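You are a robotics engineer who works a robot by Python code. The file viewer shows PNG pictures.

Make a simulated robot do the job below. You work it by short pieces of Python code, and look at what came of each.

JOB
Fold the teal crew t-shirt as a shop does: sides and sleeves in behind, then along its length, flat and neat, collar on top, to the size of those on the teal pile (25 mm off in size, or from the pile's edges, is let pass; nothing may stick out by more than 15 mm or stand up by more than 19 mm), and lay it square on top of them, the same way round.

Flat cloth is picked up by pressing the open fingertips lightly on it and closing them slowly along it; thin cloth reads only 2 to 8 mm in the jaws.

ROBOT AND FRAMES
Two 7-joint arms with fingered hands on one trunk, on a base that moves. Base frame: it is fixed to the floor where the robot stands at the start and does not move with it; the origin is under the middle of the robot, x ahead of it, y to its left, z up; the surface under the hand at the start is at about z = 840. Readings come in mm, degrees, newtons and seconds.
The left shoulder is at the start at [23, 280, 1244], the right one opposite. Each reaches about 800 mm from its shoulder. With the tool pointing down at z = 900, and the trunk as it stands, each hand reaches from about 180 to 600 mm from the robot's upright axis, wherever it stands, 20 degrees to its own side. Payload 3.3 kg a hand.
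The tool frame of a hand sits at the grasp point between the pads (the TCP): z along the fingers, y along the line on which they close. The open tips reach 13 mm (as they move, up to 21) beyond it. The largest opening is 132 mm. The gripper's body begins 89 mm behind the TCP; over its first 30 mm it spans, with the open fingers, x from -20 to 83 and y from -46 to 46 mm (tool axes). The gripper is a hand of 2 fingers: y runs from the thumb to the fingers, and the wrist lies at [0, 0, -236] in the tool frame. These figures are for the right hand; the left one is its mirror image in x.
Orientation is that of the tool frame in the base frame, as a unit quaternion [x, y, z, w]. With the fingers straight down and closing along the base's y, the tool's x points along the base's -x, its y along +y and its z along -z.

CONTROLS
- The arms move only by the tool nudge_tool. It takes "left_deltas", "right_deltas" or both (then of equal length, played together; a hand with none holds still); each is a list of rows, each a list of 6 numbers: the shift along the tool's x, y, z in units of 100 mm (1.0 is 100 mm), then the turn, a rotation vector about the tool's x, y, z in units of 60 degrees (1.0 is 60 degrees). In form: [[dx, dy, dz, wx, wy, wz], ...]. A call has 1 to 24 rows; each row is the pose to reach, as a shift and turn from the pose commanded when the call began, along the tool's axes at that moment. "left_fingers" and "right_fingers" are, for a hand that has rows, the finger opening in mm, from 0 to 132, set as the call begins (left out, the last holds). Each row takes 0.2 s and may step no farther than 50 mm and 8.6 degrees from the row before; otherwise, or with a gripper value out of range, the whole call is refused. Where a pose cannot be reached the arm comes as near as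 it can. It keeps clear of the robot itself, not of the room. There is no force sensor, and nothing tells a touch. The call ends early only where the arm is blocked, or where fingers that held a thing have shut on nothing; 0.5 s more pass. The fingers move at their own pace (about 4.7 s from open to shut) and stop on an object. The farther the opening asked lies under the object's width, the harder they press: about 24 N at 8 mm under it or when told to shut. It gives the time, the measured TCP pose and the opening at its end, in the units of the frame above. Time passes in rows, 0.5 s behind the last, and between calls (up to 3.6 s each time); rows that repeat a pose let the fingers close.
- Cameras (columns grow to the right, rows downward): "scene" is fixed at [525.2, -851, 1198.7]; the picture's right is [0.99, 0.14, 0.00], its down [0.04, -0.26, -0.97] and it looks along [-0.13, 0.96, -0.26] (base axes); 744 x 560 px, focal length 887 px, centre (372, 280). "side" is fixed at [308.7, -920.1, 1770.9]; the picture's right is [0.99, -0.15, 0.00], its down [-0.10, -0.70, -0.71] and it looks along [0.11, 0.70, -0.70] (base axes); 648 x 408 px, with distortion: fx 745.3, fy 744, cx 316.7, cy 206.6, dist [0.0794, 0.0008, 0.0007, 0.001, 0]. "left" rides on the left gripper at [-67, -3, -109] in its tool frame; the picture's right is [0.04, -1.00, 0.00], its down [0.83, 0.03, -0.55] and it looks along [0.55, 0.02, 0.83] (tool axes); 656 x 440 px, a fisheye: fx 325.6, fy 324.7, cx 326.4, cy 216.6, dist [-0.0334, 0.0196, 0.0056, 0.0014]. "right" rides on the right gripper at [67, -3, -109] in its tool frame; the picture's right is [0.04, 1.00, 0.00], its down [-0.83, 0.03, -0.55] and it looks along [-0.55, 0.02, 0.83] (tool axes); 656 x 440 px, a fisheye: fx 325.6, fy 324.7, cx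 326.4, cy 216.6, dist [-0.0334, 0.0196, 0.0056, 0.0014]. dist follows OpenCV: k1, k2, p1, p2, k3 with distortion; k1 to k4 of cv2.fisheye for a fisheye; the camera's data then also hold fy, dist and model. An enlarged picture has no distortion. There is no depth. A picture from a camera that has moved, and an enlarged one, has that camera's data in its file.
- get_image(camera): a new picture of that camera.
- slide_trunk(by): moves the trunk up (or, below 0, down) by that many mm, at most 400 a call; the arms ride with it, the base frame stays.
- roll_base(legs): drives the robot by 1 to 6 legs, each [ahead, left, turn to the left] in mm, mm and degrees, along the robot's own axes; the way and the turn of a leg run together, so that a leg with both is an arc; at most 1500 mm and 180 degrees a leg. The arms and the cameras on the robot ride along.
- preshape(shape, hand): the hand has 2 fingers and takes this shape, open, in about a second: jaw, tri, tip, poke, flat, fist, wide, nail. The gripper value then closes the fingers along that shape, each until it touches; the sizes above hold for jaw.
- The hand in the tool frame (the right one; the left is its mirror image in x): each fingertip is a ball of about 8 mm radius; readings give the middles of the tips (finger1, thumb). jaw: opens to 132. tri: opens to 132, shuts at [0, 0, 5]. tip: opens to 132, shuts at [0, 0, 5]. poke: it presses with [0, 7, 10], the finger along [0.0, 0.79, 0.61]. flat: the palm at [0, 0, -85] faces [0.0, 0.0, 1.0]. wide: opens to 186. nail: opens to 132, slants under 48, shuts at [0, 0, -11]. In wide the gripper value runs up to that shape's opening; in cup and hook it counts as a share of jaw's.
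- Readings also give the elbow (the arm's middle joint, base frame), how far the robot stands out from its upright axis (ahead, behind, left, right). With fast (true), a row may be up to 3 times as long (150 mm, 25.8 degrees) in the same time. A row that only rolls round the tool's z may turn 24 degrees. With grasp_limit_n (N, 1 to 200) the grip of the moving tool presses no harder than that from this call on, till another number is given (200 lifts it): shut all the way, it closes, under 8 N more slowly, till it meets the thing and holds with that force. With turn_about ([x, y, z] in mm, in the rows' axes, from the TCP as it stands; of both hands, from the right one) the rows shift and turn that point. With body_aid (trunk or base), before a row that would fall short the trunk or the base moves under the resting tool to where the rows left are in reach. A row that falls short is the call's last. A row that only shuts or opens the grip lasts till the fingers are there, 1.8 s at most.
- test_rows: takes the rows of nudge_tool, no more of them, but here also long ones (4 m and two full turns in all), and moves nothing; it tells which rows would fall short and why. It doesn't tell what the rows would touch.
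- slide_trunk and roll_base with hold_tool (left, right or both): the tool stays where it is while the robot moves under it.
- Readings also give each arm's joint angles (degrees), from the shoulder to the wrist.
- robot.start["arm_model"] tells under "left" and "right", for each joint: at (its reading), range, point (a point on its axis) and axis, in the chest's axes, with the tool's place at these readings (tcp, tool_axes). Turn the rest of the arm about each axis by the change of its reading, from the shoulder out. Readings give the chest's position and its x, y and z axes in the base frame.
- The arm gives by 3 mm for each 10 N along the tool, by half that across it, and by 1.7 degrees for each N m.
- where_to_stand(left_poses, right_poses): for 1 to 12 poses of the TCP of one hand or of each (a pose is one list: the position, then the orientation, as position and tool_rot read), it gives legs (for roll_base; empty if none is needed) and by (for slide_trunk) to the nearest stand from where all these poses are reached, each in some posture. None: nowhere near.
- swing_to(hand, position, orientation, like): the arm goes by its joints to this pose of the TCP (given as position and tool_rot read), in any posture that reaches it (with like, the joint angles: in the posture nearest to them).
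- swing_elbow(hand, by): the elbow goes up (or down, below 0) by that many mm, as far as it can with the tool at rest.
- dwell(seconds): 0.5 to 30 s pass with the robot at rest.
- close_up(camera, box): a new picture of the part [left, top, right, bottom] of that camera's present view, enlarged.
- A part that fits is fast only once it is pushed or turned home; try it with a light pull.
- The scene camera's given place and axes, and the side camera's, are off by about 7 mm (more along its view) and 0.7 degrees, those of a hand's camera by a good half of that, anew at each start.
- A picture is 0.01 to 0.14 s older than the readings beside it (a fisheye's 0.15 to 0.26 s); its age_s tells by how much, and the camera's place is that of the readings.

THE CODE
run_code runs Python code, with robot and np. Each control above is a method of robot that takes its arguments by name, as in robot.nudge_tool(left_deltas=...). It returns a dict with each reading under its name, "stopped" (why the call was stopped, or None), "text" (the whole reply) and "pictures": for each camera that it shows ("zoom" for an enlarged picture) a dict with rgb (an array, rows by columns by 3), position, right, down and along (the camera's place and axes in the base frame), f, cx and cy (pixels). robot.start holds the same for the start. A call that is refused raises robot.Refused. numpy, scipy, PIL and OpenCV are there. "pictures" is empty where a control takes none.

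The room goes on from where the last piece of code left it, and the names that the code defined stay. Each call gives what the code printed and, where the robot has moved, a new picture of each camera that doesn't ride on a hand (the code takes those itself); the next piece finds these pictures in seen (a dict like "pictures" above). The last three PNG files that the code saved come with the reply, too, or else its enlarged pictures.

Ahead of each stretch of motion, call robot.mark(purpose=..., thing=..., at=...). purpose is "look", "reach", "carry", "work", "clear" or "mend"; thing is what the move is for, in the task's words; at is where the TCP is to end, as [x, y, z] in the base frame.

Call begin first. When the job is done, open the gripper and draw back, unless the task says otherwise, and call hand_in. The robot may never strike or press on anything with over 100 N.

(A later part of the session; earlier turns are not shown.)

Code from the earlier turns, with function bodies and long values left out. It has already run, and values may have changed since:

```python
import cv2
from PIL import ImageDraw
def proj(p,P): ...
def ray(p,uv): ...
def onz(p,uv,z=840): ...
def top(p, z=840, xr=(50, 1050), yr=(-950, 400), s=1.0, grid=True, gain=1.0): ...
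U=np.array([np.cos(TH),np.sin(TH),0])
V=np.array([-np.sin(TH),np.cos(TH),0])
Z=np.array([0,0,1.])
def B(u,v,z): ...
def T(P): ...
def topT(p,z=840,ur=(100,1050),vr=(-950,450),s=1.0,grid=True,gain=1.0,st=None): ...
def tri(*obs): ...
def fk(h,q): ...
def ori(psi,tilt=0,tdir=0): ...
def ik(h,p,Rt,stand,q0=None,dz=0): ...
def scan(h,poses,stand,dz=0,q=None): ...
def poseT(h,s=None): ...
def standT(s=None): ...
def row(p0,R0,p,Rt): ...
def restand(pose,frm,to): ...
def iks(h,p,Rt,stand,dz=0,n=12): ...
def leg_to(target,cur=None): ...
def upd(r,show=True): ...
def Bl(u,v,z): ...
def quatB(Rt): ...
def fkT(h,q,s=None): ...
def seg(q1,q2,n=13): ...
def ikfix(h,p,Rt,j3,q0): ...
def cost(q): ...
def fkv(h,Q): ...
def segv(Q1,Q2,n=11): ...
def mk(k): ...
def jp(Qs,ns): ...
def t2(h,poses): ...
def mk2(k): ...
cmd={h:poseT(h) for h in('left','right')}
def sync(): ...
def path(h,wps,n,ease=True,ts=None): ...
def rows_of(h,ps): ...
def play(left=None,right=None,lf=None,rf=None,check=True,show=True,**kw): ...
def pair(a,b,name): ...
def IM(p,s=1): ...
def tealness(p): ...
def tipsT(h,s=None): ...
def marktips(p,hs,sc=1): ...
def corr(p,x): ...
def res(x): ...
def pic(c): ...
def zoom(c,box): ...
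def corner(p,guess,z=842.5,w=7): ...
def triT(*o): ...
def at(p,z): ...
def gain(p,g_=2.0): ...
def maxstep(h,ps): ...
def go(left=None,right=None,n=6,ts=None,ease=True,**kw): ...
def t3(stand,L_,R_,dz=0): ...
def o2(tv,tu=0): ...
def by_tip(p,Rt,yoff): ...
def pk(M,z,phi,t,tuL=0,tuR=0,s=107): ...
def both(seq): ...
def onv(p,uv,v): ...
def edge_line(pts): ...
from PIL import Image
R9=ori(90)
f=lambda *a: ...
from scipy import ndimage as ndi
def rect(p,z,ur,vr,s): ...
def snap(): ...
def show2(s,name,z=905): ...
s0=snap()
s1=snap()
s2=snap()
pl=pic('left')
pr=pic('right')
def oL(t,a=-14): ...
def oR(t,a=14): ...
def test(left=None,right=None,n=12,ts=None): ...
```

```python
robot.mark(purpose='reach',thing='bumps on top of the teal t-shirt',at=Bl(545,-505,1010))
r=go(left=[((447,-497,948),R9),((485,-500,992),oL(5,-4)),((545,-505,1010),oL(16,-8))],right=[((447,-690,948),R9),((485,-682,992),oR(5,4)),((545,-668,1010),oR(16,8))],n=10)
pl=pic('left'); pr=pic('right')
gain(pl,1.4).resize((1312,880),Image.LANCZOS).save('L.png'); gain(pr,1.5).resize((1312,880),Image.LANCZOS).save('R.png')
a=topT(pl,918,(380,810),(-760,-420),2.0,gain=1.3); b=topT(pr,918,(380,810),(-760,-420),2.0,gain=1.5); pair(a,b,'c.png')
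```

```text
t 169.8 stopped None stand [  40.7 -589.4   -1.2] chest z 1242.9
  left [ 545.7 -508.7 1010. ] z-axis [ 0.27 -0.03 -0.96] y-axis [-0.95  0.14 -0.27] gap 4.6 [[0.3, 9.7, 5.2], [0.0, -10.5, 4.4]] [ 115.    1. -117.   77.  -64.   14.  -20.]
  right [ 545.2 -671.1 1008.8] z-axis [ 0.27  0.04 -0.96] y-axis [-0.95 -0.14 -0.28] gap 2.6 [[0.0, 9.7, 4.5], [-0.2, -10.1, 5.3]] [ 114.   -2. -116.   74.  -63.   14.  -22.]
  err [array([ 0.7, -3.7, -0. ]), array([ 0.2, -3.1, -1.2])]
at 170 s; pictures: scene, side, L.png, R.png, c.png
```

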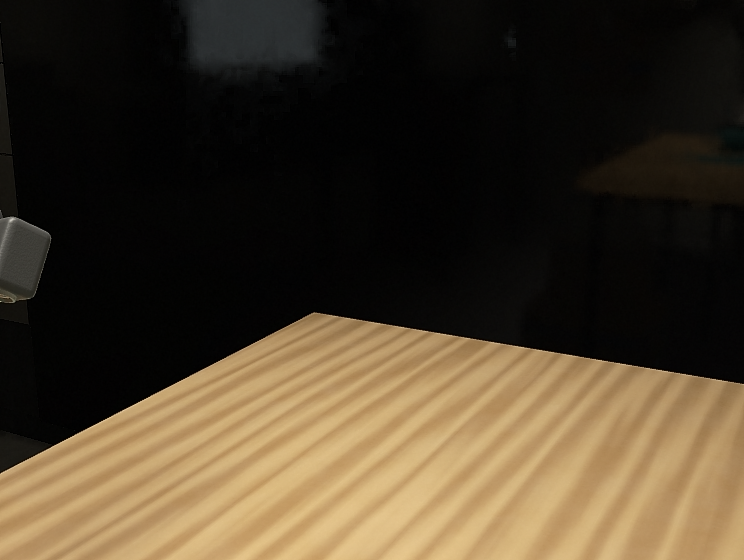

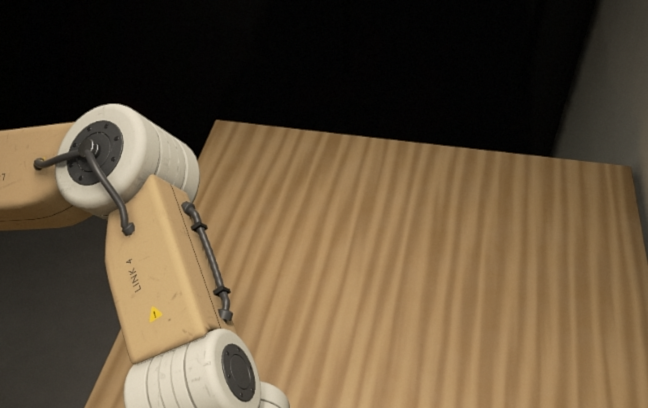

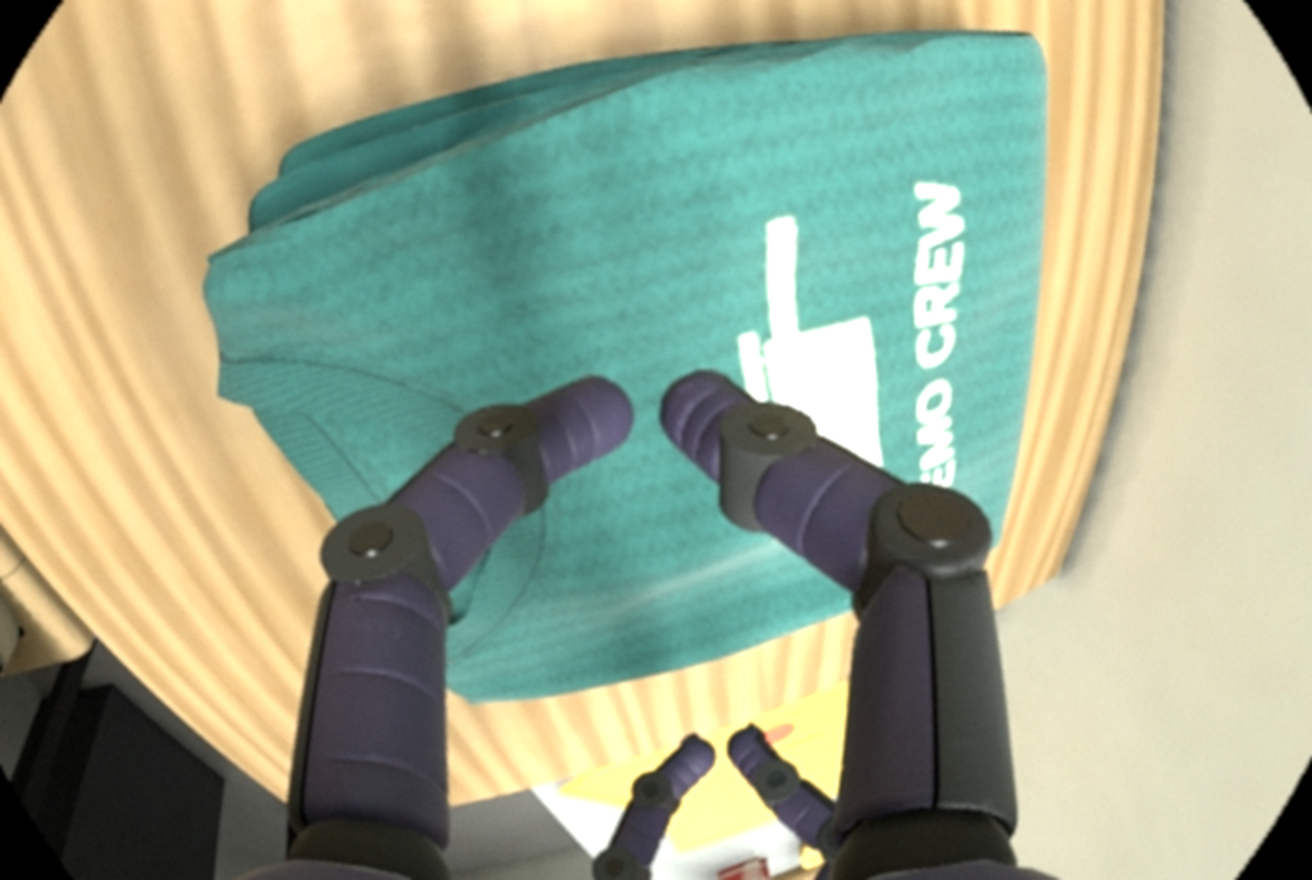

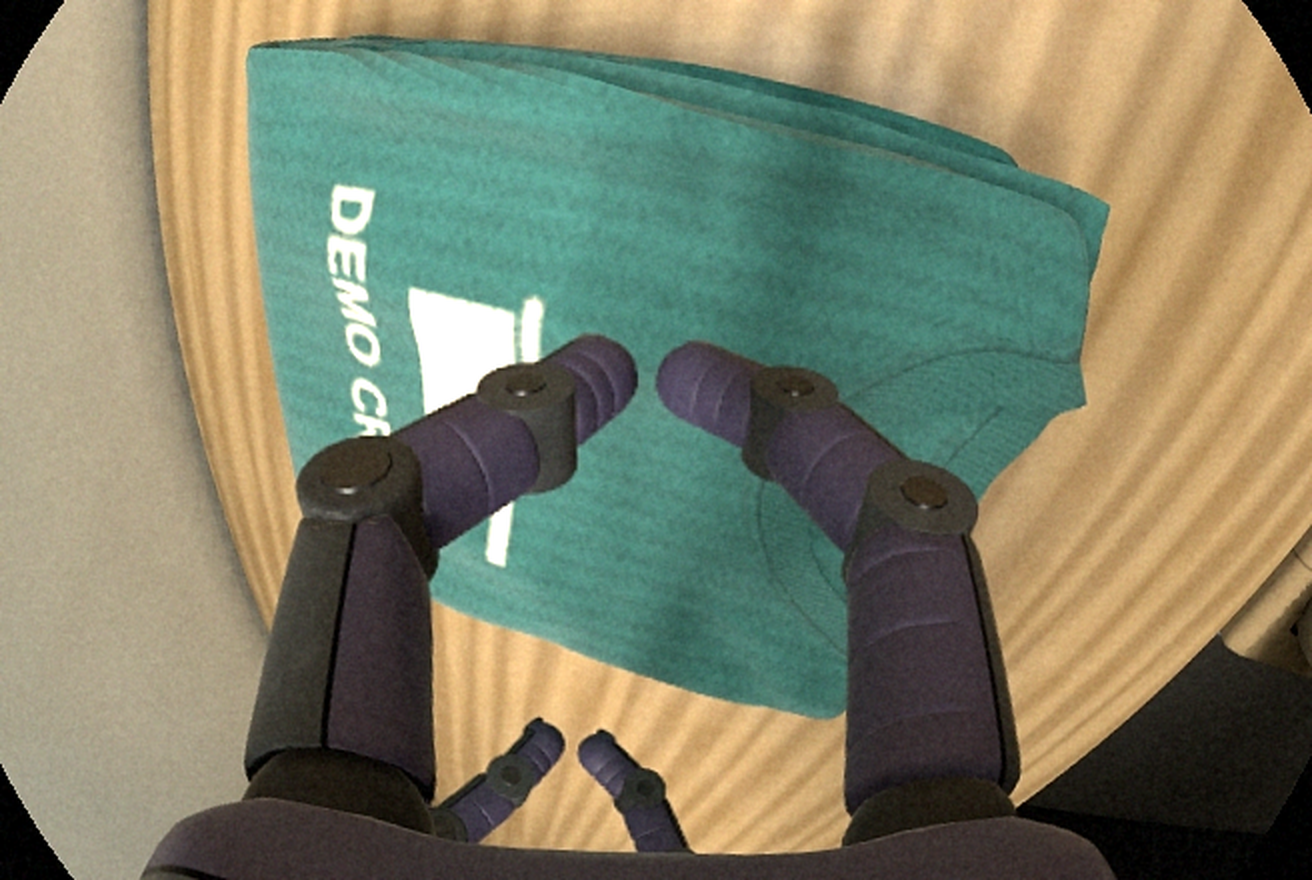

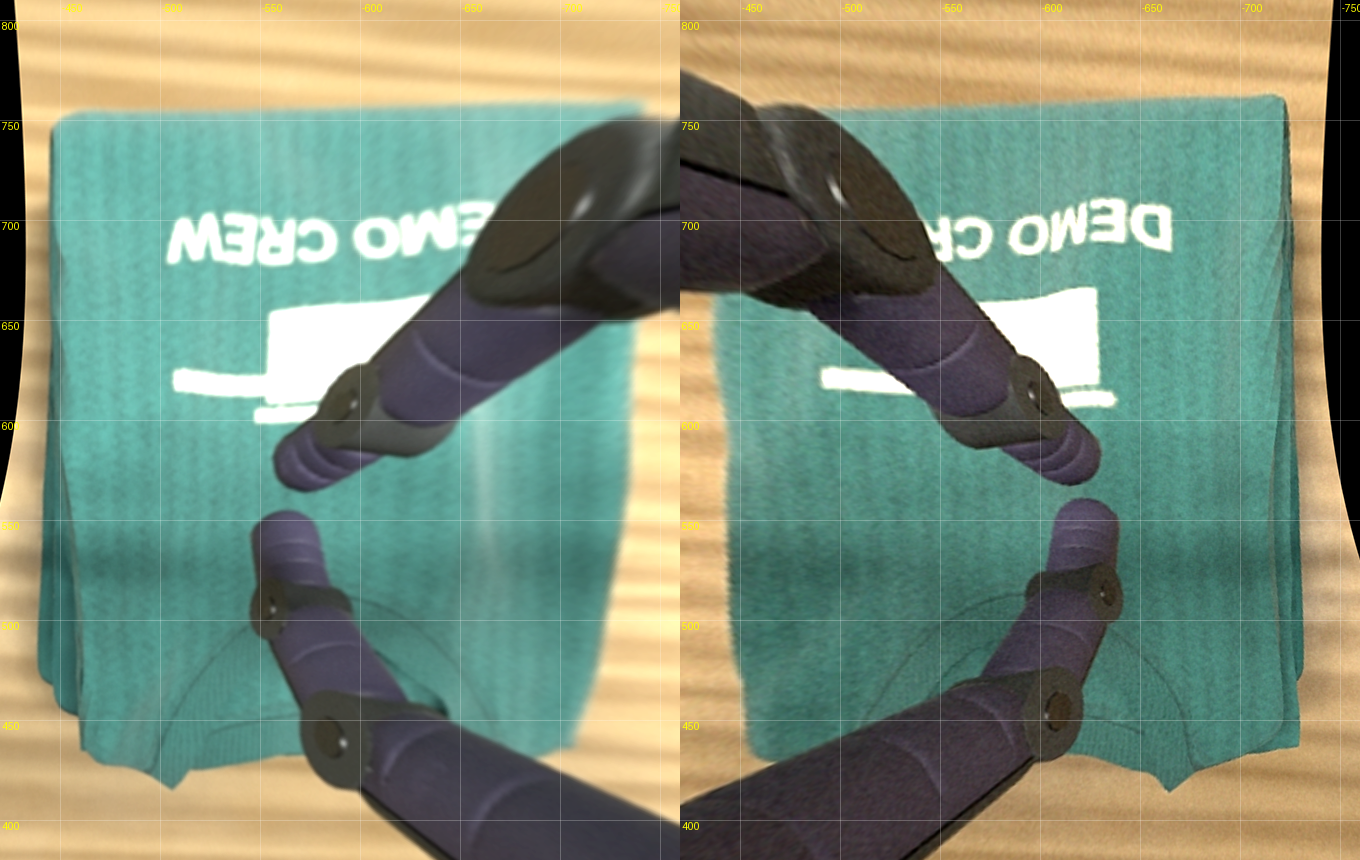

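```python
def tiles(cam,x0,y0,x1,y1,sz=150,st=125):
    out=[]
    for y in range(y0,y1-20,st):
        for x in range(x0,x1-20,st):
            x_=min(x,656-sz); y_=min(y,440-sz)
            out.append(zoom(cam,[x_,y_,x_+sz,y_+sz]))
    return out
def rectM(ps,z,ur,vr,s):
    us=np.arange(ur[1],ur[0],-1/s); vs=np.arange(vr[1],vr[0],-1/s)
    X,Y=np.meshgrid(us,vs,indexing='ij'); P=X[...,None]*U+Y[...,None]*V+(z*Z if np.isscalar(z) else z[...,None]*Z)
    acc=np.zeros(X.shape+(3,),'f4'); w=np.zeros(X.shape,'f4')
    for p in ps:
        uv,ok=proj(p,P); H,W=p['rgb'].shape[:2]
        m=np.minimum(np.minimum(uv[...,0],W-1-uv[...,0]),np.minimum(uv[...,1],H-1-uv[...,1])); m=np.where(ok,np.clip(m-1,0,60),0).astype('f4')
        if m.max()<=0: continue
        if 'sm' not in p: p['sm']=cv2.GaussianBlur(p['rgb'].astype('f4'),(0,0),1.3)
        uv[m<=0]=-10
        acc+=cv2.remap(p['sm'],uv[...,0].astype('f4'),uv[...,1].astype('f4'),cv2.INTER_LINEAR)*m[...,None]; w+=m
    return acc/np.maximum(w,1e-6)[...,None],w>0
def feat(im,ok):
    r_,g_,b_=im[...,0],im[...,1],im[...,2]
    teal=ok&(g_>1.25*r_)&(g_>25)&(g_>0.95*b_)
    white=ok&(r_>150)&(g_>=0.97*r_)&(b_>0.8*r_)
    m=ndi.binary_closing(teal|white,iterations=2)&ok; m=ndi.binary_erosion(m,iterations=2).astype('f4')
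    L=np.log(g_+5)
    G=lambda x,s_: cv2.GaussianBlur(x,(0,0),s_)
    hp=G(L*m,0.9)/np.maximum(G(m,0.9),1e-3)-G(L*m,4)/np.maximum(G(m,4),1e-3)
    return np.clip(hp,-0.06,0.06)*m,m
def sweep(A,B_,ur=(400,780),vr=(-740,-435),zs=np.arange(900,948,1.0),win=7):
    C=[]
    for z in zs:
        a,ma=feat(*rectM(A,z,ur,vr,1.0)); b,mb=feat(*rectM(B_,z,ur,vr,1.0)); m=ma*mb
        G=lambda x: cv2.GaussianBlur(x,(0,0),win)
        c=G(a*b*m)/np.sqrt(G(a*a*m)*G(b*b*m)+1e-12); c[G(m)<0.5]=0; C.append(c)
    C=np.array(C); return zs[C.argmax(0)],C.max(0)
def hshow(Hm,Q,name,ur=(400,780),vr=(-740,-435),thr=0.4):
    col=cv2.applyColorMap(np.clip((Hm-905)/35*255,0,255).astype('u1'),cv2.COLORMAP_JET)[...,::-1].copy(); col[Q<thr]=30
    I=Image.fromarray(col).resize((col.shape[1]*2,col.shape[0]*2),Image.NEAREST); D=ImageDraw.Draw(I)
    for u_ in range(420,780,25):
        for v_ in range(-725,-440,25):
            i,j=ur[1]-u_,vr[1]-v_
            if Q[i,j]>thr: D.text((2*j-8,2*i-5),'%d'%Hm[i,j],fill=(0,0,0))
        D.text((0,2*(ur[1]-u_)-5),str(u_),fill=(255,255,0))
    for v_ in range(-725,-440,25): D.text((2*(vr[1]-v_)-10,2),str(v_),fill=(255,255,0))
    if name: I.save(name)
    return I
TL=tiles('left',90,5,540,360); TR=tiles('right',110,5,570,370)
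Hm,Q=sweep(TL,TR); hshow(Hm,Q,'h.png')
v_=Hm[Q>0.45]; print(len(v_),np.percentile(v_,[1,10,50,75,90,99,99.9]))
```

```text
49970 [900. 906. 922. 929. 933. 945. 947.]
at 170 s; pictures: h.png
```

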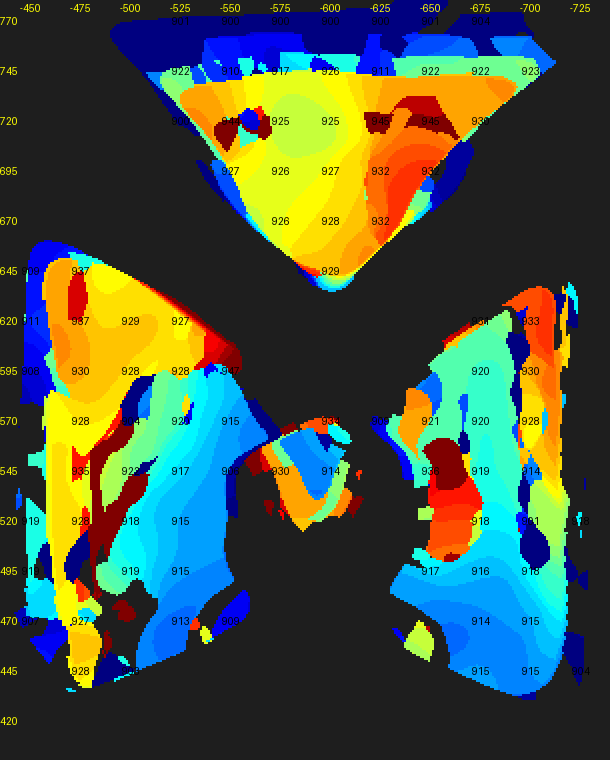

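```python
robot.mark(purpose='reach',thing='bumps on top of the teal t-shirt',at=Bl(698,-527,985))
r=go(left=[((630,-515,1008),oL(38,-12)),((698,-524,985),oL(56))],right=[((632,-652,1008),oR(38,12)),((703,-638,985),oR(56))],n=10)
pl=pic('left'); pr=pic('right')
pair(gain(pl,1.4),gain(pr,1.5),'L.png')
TL2=tiles('left',0,5,420,400); TR2=tiles('right',236,5,656,400)
def sweepN(views,ur=(400,780),vr=(-740,-435),zs=np.arange(902,944,1.0),win=6):
    C=[];Wt=[]
    G=lambda x: cv2.GaussianBlur(x,(0,0),win)
    for z in zs:
        F=[feat(*rectM(A,z,ur,vr,1.0)) for A in views]; c=0;w=0
        for i in range(len(F)):
            for j in range(i):
                a,ma=F[i]; b,mb=F[j]; m=ma*mb; k_=(G(m)>0.6).astype('f4')
                c=c+k_*G(a*b*m)/np.sqrt(G(a*a*m)*G(b*b*m)+1e-12); w=w+k_
        C.append(c/(w+0.3))
    C=np.array(C); return zs[C.argmax(0)],C.max(0)
Hm0,Q0=sweepN([TL,TR,TL2,TR2]); hshow(Hm0,Q0,'h.png',thr=0.35)
```

```text
t 172.3 stopped None stand [  40.7 -589.4   -1.2] chest z 1244.3
  left [ 698.  -527.1  984.7] z-axis [ 0.8  -0.19 -0.56] y-axis [-0.55  0.14 -0.83] gap 5.0 [[0.3, 9.7, 5.2], [0.0, -10.5, 4.4]] [  99.    5. -126.   72.  -27.  -29.  -37.]
  right [ 703.1 -640.1  984.2] z-axis [ 0.8   0.2  -0.56] y-axis [-0.55 -0.14 -0.83] gap 2.6 [[0.0, 9.7, 4.5], [-0.2, -10.1, 5.3]] [  97.   -1. -126.   64.  -26.  -25.  -38.]
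  err [array([-0. , -3.1, -0.3]), array([ 0.1, -2.1, -0.8])]
at 172 s; pictures: scene, side, L.png, h.png
```

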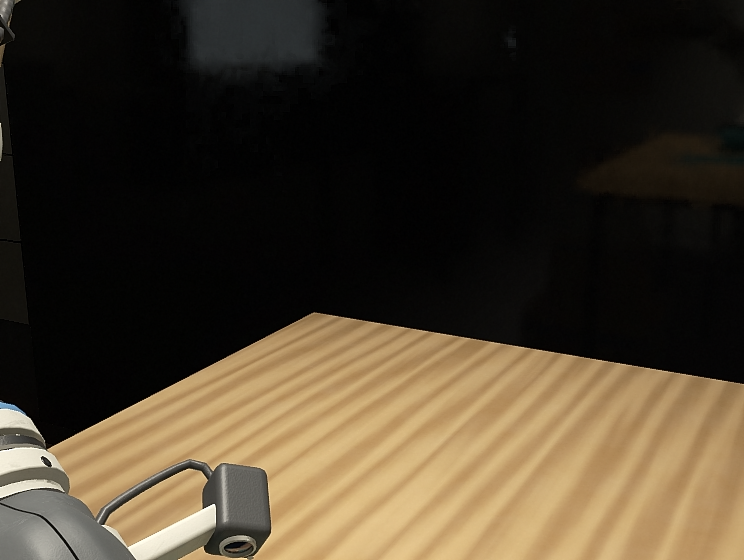

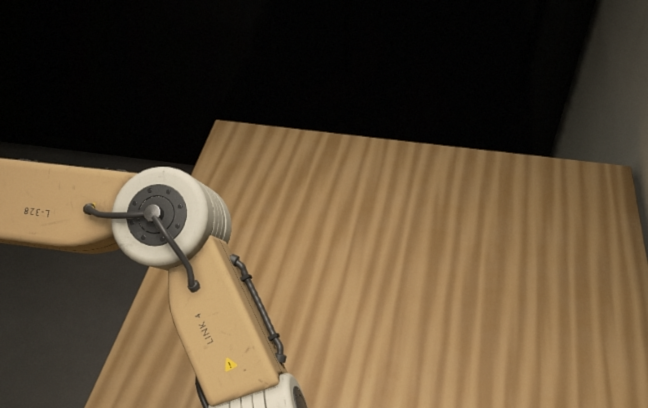

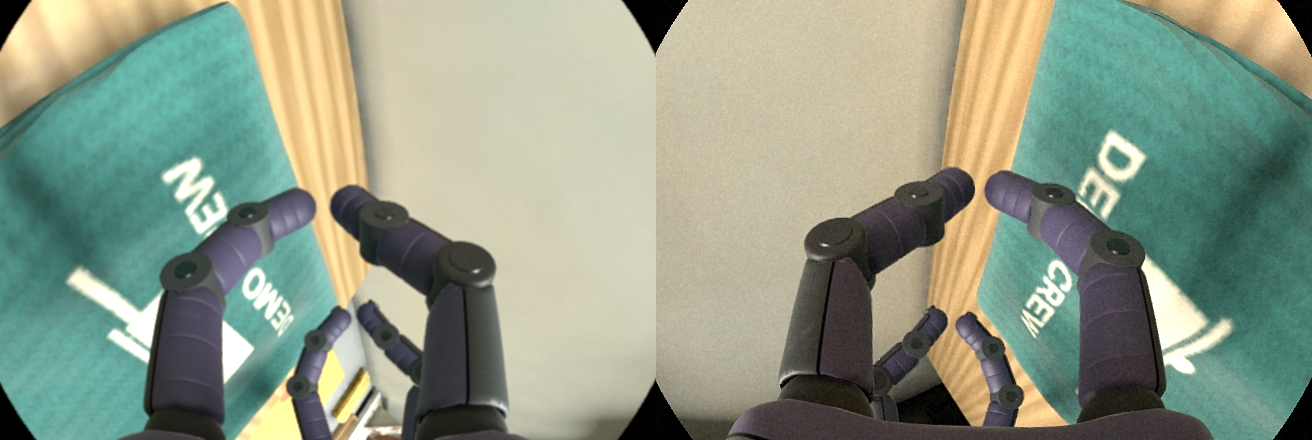

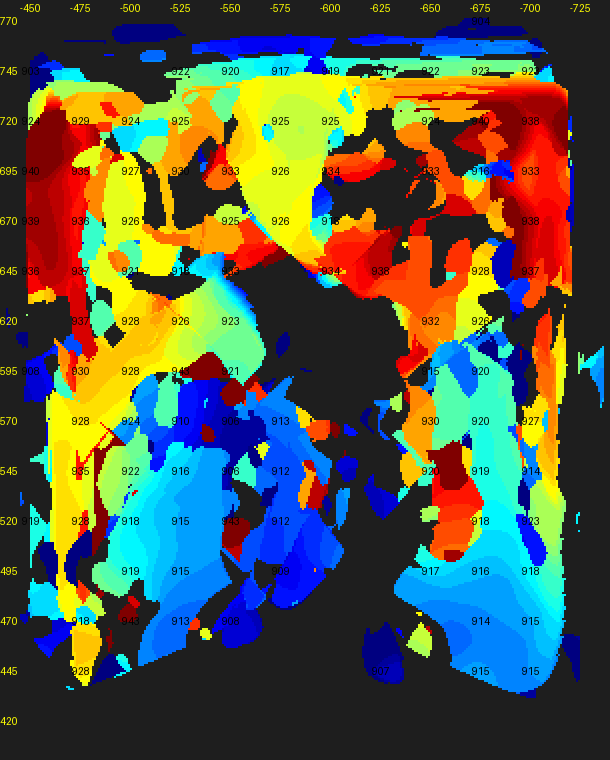

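```python
robot.mark(purpose='work',thing='bumps on top of the teal t-shirt',at=Bl(698,-527,931))
pl0,pr0=pl,pr
r=go(left=[((698,-524,931),oL(56))],right=[((703,-638,932),oR(56))],n=7)
pl=pic('left'); pr=pic('right')
pair(gain(pl,1.4),gain(pr,1.5),'L.png')
```

```text
t 174.1 stopped None stand [  40.7 -589.4   -1.2] chest z 1242.5
  left [ 697.7 -527.   932.4] z-axis [ 0.8  -0.19 -0.56] y-axis [-0.55  0.14 -0.83] gap 4.0 [[-0.6, 7.1, 4.3], [0.0, -10.5, 4.4]] [  90.    4. -126.   66.  -21.  -31.  -43.]
  right [ 702.6 -639.9  931.5] z-axis [ 0.8   0.2  -0.56] y-axis [-0.55 -0.14 -0.83] gap 2.0 [[0.9, 8.4, 3.5], [-0.2, -10.1, 5.3]] [  88.   -2. -126.   57.  -21.  -26.  -44.]
  err [array([-0.3, -3. ,  1.4]), array([-0.4, -1.9, -0.5])]
at 174 s; pictures: scene, side, L.png
```

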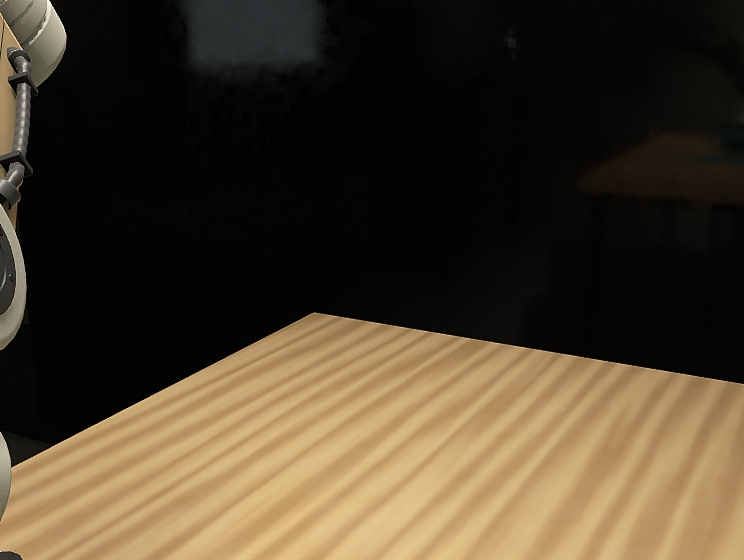

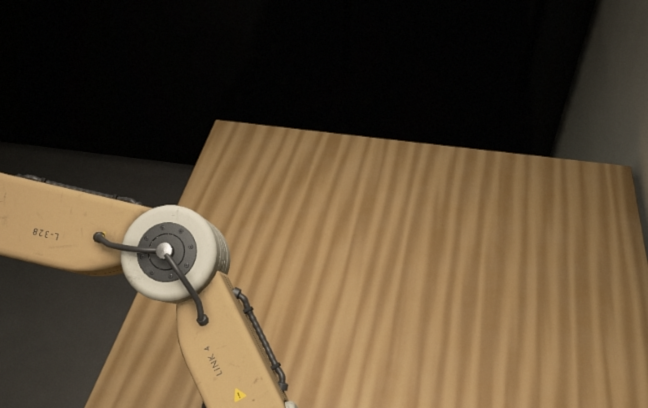

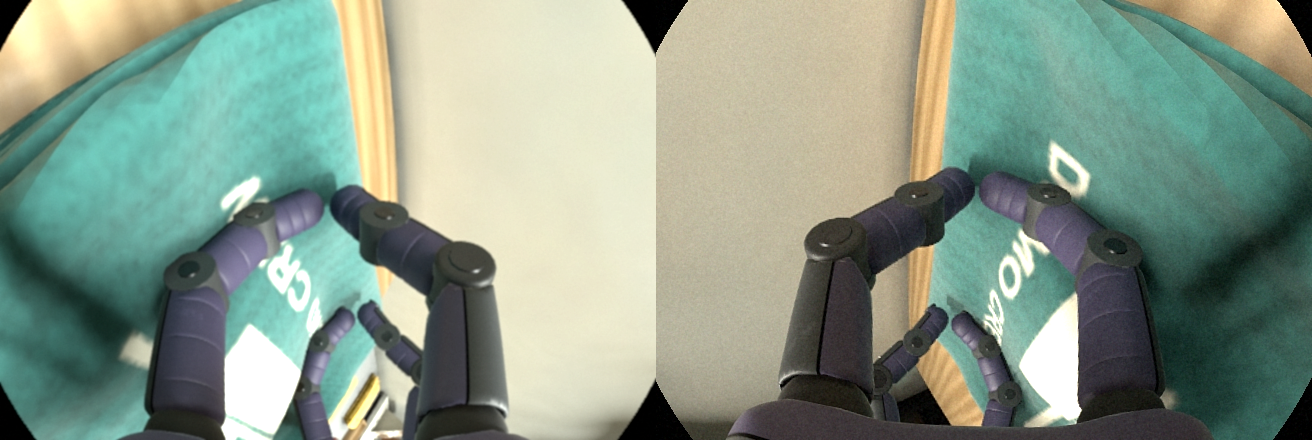

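```python
robot.mark(purpose='reach',thing='side folds of the teal t-shirt',at=Bl(698,-527,985))
r=go(left=[((698,-524,985),oL(56))],right=[((703,-638,985),oR(56))],n=5)
pl=pic('left'); pr=pic('right')
def blend(p0,p1,z=928,ur=(560,780),vr=(-740,-435)):
    a=np.array(topT(p0,z,ur,vr,2.1,grid=False).convert('L')).astype(float); b=np.array(topT(p1,z,ur,vr,2.1,grid=False).convert('L')).astype(float)
    return Image.fromarray(np.clip(np.dstack([a,b,b])*1.3,0,255).astype('u1'))
pair(blend(pl0,pl),blend(pr0,pr),'c.png')
pair(gain(pl,1.4),gain(pr,1.5),'L.png')
```

```text
t 176.4 stopped None stand [  40.7 -589.4   -1.2] chest z 1242.4
  left [ 698.5 -527.   985.2] z-axis [ 0.8  -0.19 -0.56] y-axis [-0.55  0.14 -0.83] gap 4.3 [[0.2, 10.3, 5.4], [0.0, -10.5, 4.4]] [  97.    7. -121.   72.  -28.  -31.  -41.]
  right [ 702.9 -640.7  984.1] z-axis [ 0.8   0.2  -0.56] y-axis [-0.55 -0.14 -0.83] gap 2.0 [[0.5, 9.8, 5.5], [-0.2, -10.1, 5.3]] [  96.    1. -122.   64.  -28.  -27.  -42.]
  err [array([ 0.5, -3. ,  0.2]), array([-0.1, -2.7, -0.9])]
at 176 s; pictures: scene, side, c.png, L.png
```

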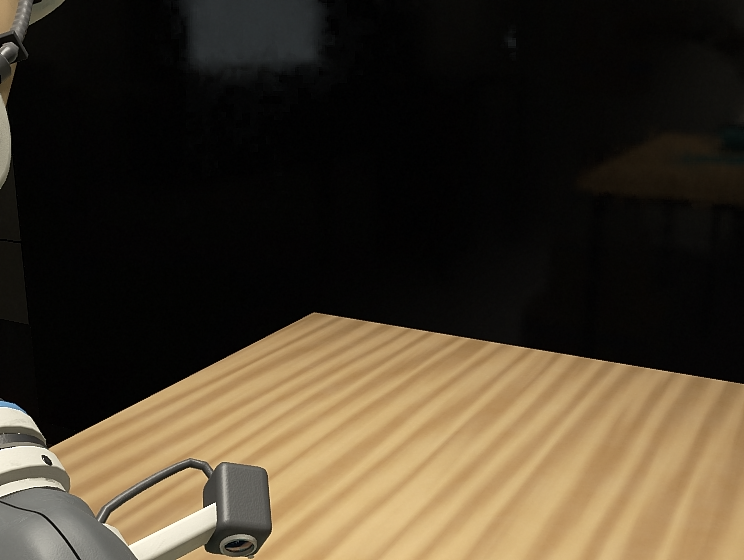

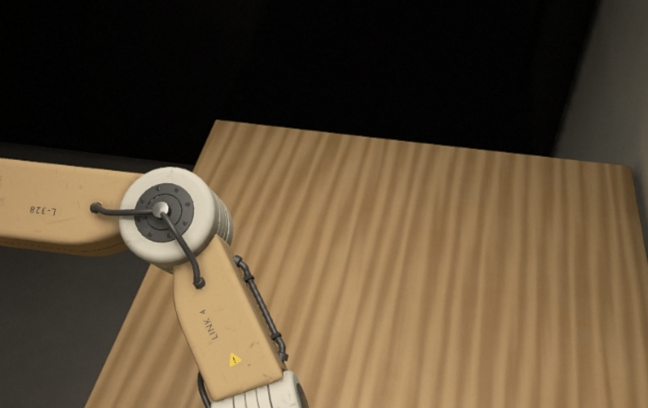

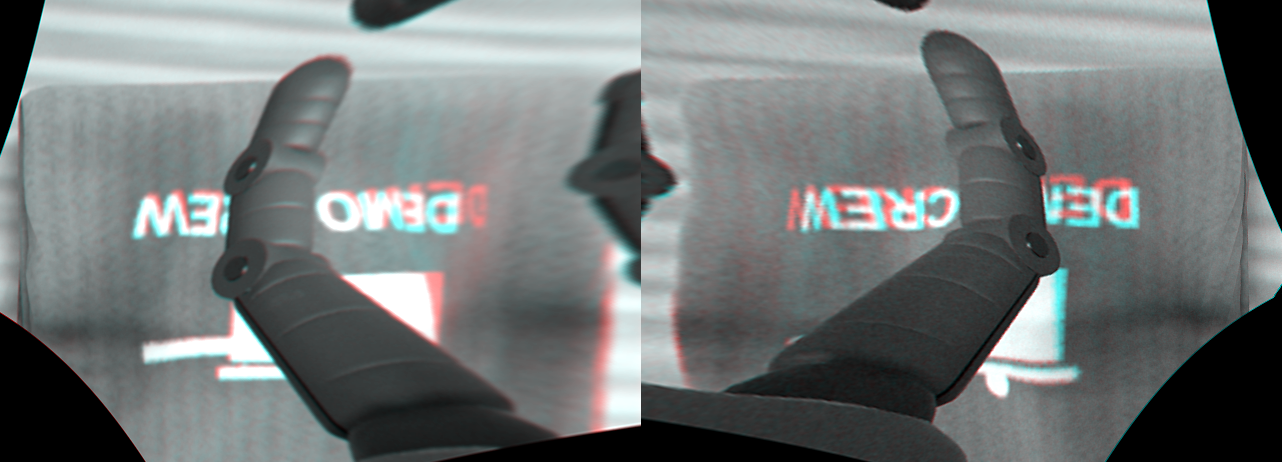

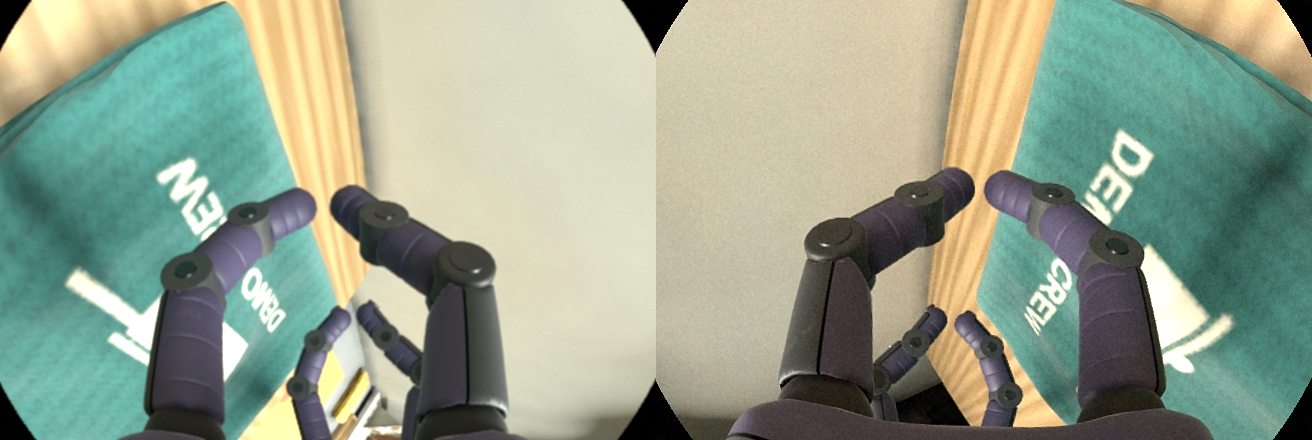

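```python
pT,RT=poseT('left')[:2]
def tool_pt(p,uv,x):
    o=T(np.array(p['position'])); d=T(np.array(p['position'])+ray(p,uv))-o
    o=RT.inv().apply(o-pT); d=RT.inv().apply(d); return (o+d*(x-o[0])/d[0]).round(1)
print('knuckle',tool_pt(pl,(248,213),-11),'2nd',tool_pt(pl,(185,271),-13),'2nd outer',tool_pt(pl,(161,275),-11), 'knuckle outer',tool_pt(pl,(236,204),-9),'tip',tool_pt(pl,(298,204),0))
def eL(t): return oL(t,-3)
def eR(t): return oR(t,3)
for u_,t in[(735,52),(660,52),(590,50),(520,42),(520,48)]:
    print(u_,t,test(left=[((u_,-461,965),eL(t)),((u_,-461,930),eL(t))],right=[((u_,-708,965),eR(t)),((u_,-708,930),eR(t))],n=10)[:200].split('\n')[0])
```

```text
knuckle [-11.   24.9 -16.5] 2nd [-13.   37.2 -48.3] 2nd outer [-11.   46.3 -48.2] knuckle outer [-9.  32.2 -6.7] tip [0.  9.9 5.9]
735 52 every row is in reach
660 52 every row is in reach
590 50 every row is in reach
520 42 every row is in reach
520 48 every row is in reach
at 176 s; pictures: scene, side
```

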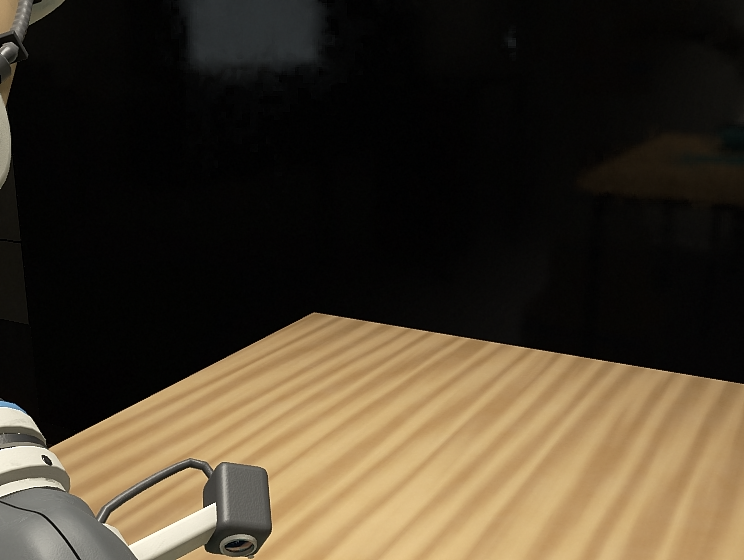

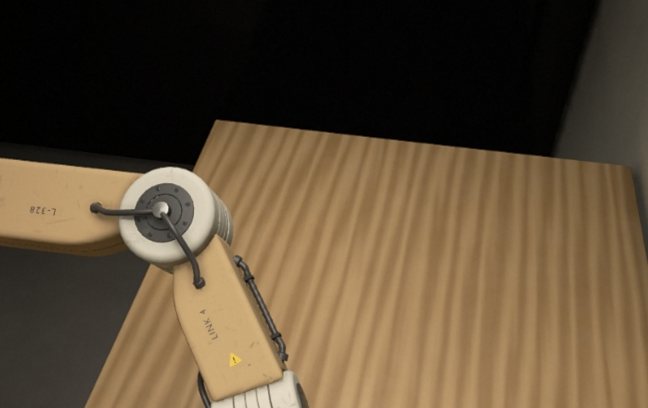

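```python
def tips(r): return [r[h+'_fingertips'][0] for h in('left','right')]
robot.mark(purpose='work',thing='side folds of the teal t-shirt',at=Bl(738,-462,932))
r=go(left=[((730,-470,975),eL(60)),((738,-459,955),eL(60)),((738,-459,932),eL(60))],right=[((731,-698,975),eR(60)),((738,-708,955),eR(60)),((738,-708,933),eR(60))],n=10,ts=[0,.45,.7,1])
pl=pic('left'); pr=pic('right')
pair(gain(pl,1.4),gain(pr,1.5),'L.png')
```

```text
t 178.9 stopped None stand [  40.7 -589.4   -1.2] chest z 1242.5
  left [ 738.7 -462.1  932.8] z-axis [ 0.86 -0.04 -0.5 ] y-axis [-0.5   0.02 -0.86] gap 4.0 [[0.2, 8.3, 5.0], [0.0, -10.5, 4.4]] [  86.    5. -125.   56.  -20.  -34.  -42.]
  right [ 738.  -710.7  933.2] z-axis [ 0.86  0.05 -0.51] y-axis [-0.51 -0.02 -0.86] gap 2.0 [[-0.6, 8.5, 5.4], [-0.2, -10.1, 5.3]] [  85.    0. -125.   50.  -20.  -30.  -43.]
  err [array([ 0.7, -3.1,  0.8]), array([ 0. , -2.7,  0.2])]
at 179 s; pictures: scene, side, L.png
```

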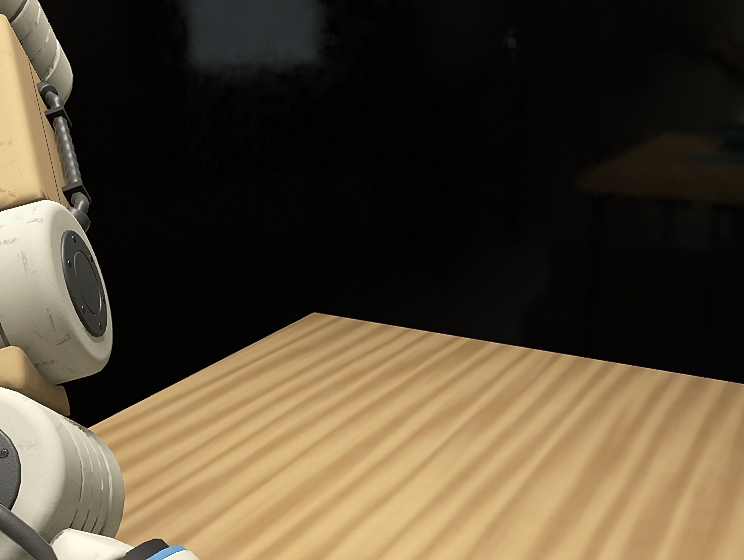

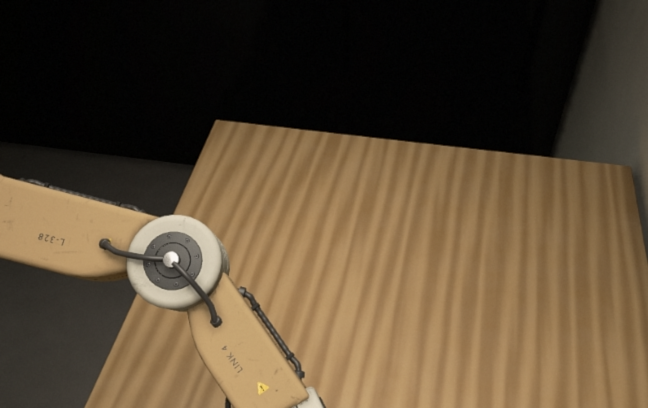

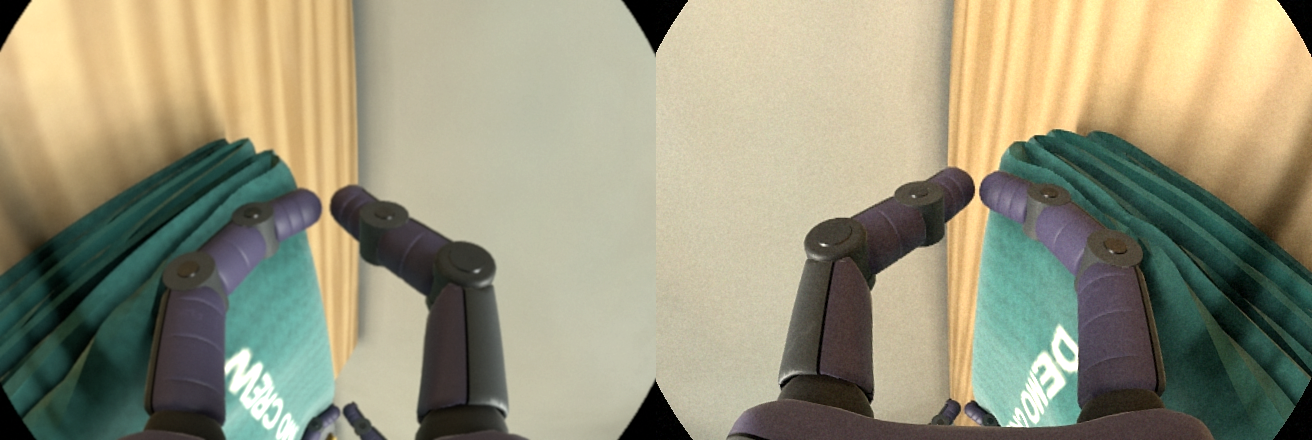

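```python
def pat(u_,vl,vr,zl_,zr_,t,n=10,h=958):
    pL,RL=cmd['left']; pR,RR=cmd['right']
    robot.mark(purpose='work',thing='side folds of the teal t-shirt',at=Bl(u_,vl-3,zl_))
    return go(left=[((pL[0]-2,pL[1],h-4),RL),(((pL[0]+u_)/2,(pL[1]+vl)/2,h+5),eL(t)),((u_+2,vl,h-4),eL(t)),((u_,vl,zl_),eL(t))],
              right=[((pR[0]-2,pR[1],h-4),RR),(((pR[0]+u_)/2,(pR[1]+vr)/2,h+5),eR(t)),((u_+2,vr,h-4),eR(t)),((u_,vr,zr_),eR(t))],n=n,ts=[0,.28,.5,.72,1])
r=pat(668,-460,-707,931,932,60)
r=pat(598,-464,-705,930,931,59)
pl=pic('left'); pr=pic('right')
pair(gain(pl,1.4),gain(pr,1.5),'L.png')
```

```text
t 181.5 stopped None stand [  40.7 -589.4   -1.2] chest z 1242.5
  left [ 667.7 -463.   932.1] z-axis [ 0.86 -0.04 -0.5 ] y-axis [-0.5   0.02 -0.86] gap 3.6 [[0.2, 8.3, 5.0], [0.0, -10.5, 4.4]] [  90.   13. -123.   82.  -26.  -51.  -36.]
  right [ 667.7 -710.1  931.9] z-axis [ 0.86  0.05 -0.5 ] y-axis [-0.5  -0.02 -0.86] gap 1.7 [[-0.6, 8.5, 5.4], [-0.2, -10.1, 5.3]] [  89.    9. -123.   78.  -26.  -48.  -36.]
  err [array([-0.3, -3. ,  1.1]), array([-0.3, -3.1, -0.1])]
t 184.0 stopped None stand [  40.7 -589.4   -1.2] chest z 1243.6
  left [ 597.6 -467.4  931.2] z-axis [ 0.86 -0.04 -0.51] y-axis [-0.51  0.03 -0.86] gap 3.3 [[0.1, 6.9, 4.1], [0.0, -10.5, 4.4]] [  88.   16. -118.   98.  -41.  -64.  -24.]
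  right [ 598.2 -708.6  931.1] z-axis [ 0.86  0.05 -0.51] y-axis [-0.51 -0.03 -0.86] gap 1.3 [[0.1, 7.3, 5.2], [-0.2, -10.1, 5.3]] [  89.   12. -119.   96.  -39.  -62.  -25.]
  err [array([-0.4, -3.4,  1.2]), array([ 0.2, -3.6,  0.1])]
at 184 s; pictures: scene, side, L.png
```

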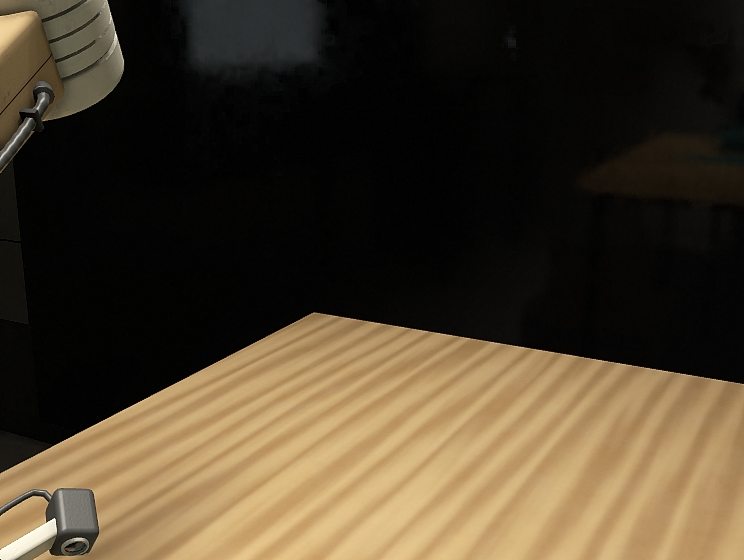

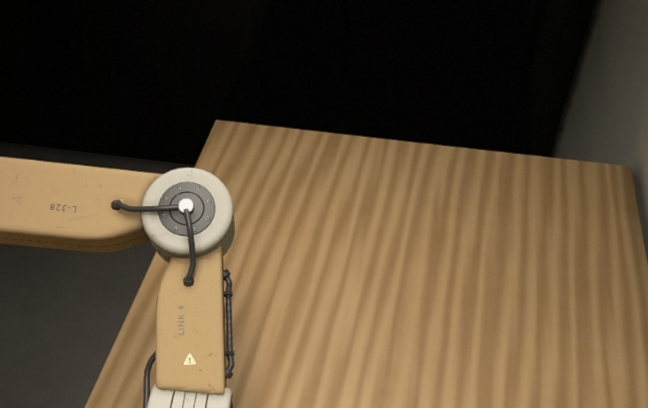

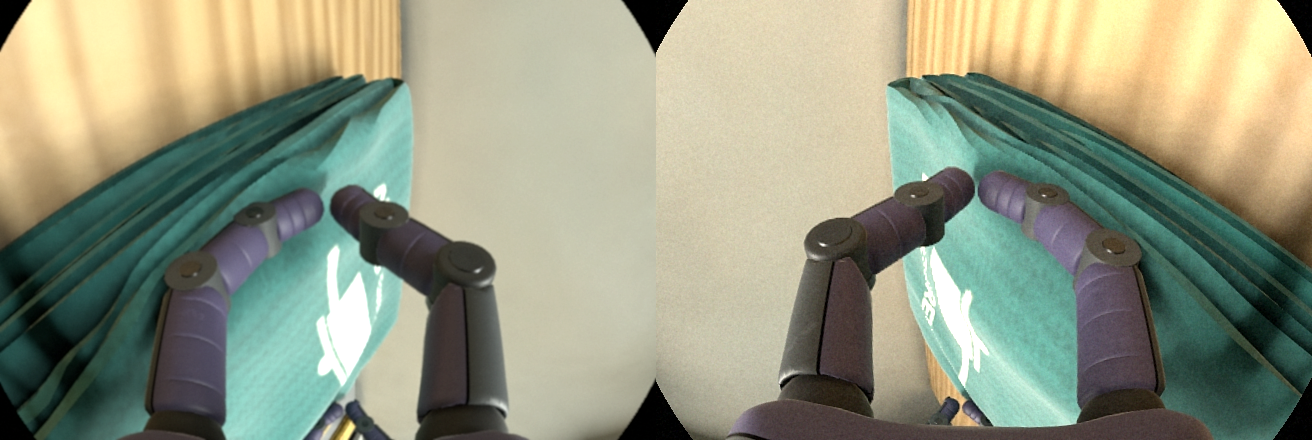

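```python
r=pat(505,-469,-705,927,928,44)
robot.mark(purpose='clear',thing='teal t-shirt',at=Bl(545,-480,1040))
r=go(left=[((505,-469,960),eL(42)),((522,-473,1015),oL(27,-4)),((545,-477,1040),oL(14,-5))],right=[((505,-705,960),eR(42)),((522,-700,1015),oR(27,4)),((545,-694,1040),oR(14,5))],n=14,lf=100,rf=100)
pl=pic('left'); pr=pic('right')
gain(pl,1.3).resize((1312,880),Image.LANCZOS).save('L.png'); gain(pr,1.5).resize((1312,880),Image.LANCZOS).save('R.png')
a=topT(pl,918,(380,810),(-760,-420),2.0,gain=1.3); b=topT(pr,918,(380,810),(-760,-420),2.0,gain=1.5); pair(a,b,'c.png')
```

```text
t 187.2 stopped None stand [  40.7 -589.4   -1.2] chest z 1243.1
  left [ 504.9 -472.3  927.4] z-axis [ 0.7  -0.04 -0.72] y-axis [-0.72  0.04 -0.7 ] gap 4.6 [[0.3, 9.1, 5.0], [0.0, -10.5, 4.4]] [  99.    6. -120.  113.  -72.  -47.   18.]
  right [ 505.2 -708.7  927.4] z-axis [ 0.69  0.04 -0.72] y-axis [-0.72 -0.04 -0.69] gap 2.3 [[-0.6, 9.1, 4.9], [-0.2, -10.1, 5.3]] [  97.    6. -118.  111.  -70.  -47.   12.]
  err [array([-0.1, -3.3,  0.4]), array([ 0.2, -3.7, -0.6])]
t 191.0 stopped None stand [  40.7 -589.4   -1.2] chest z 1243.7
  left [ 545.6 -481.1 1040.3] z-axis [ 0.24 -0.02 -0.97] y-axis [-0.97  0.08 -0.25] gap 100.0 [[-0.1, 58.7, 4.5], [0.2, -59.2, 3.5]] [ 116.    5. -112.   76.  -71.   16.  -22.]
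  right [ 544.9 -696.9 1038.7] z-axis [ 0.24  0.02 -0.97] y-axis [-0.97 -0.09 -0.24] gap 100.7 [[0.3, 58.2, 4.7], [0.1, -59.0, 4.6]] [ 114.    2. -110.   71.  -72.   16.  -26.]
  err [array([ 0.6, -4.1,  0.3]), array([-0.1, -2.9, -1.3])]
at 191 s; pictures: scene, side, L.png, R.png, c.png
```

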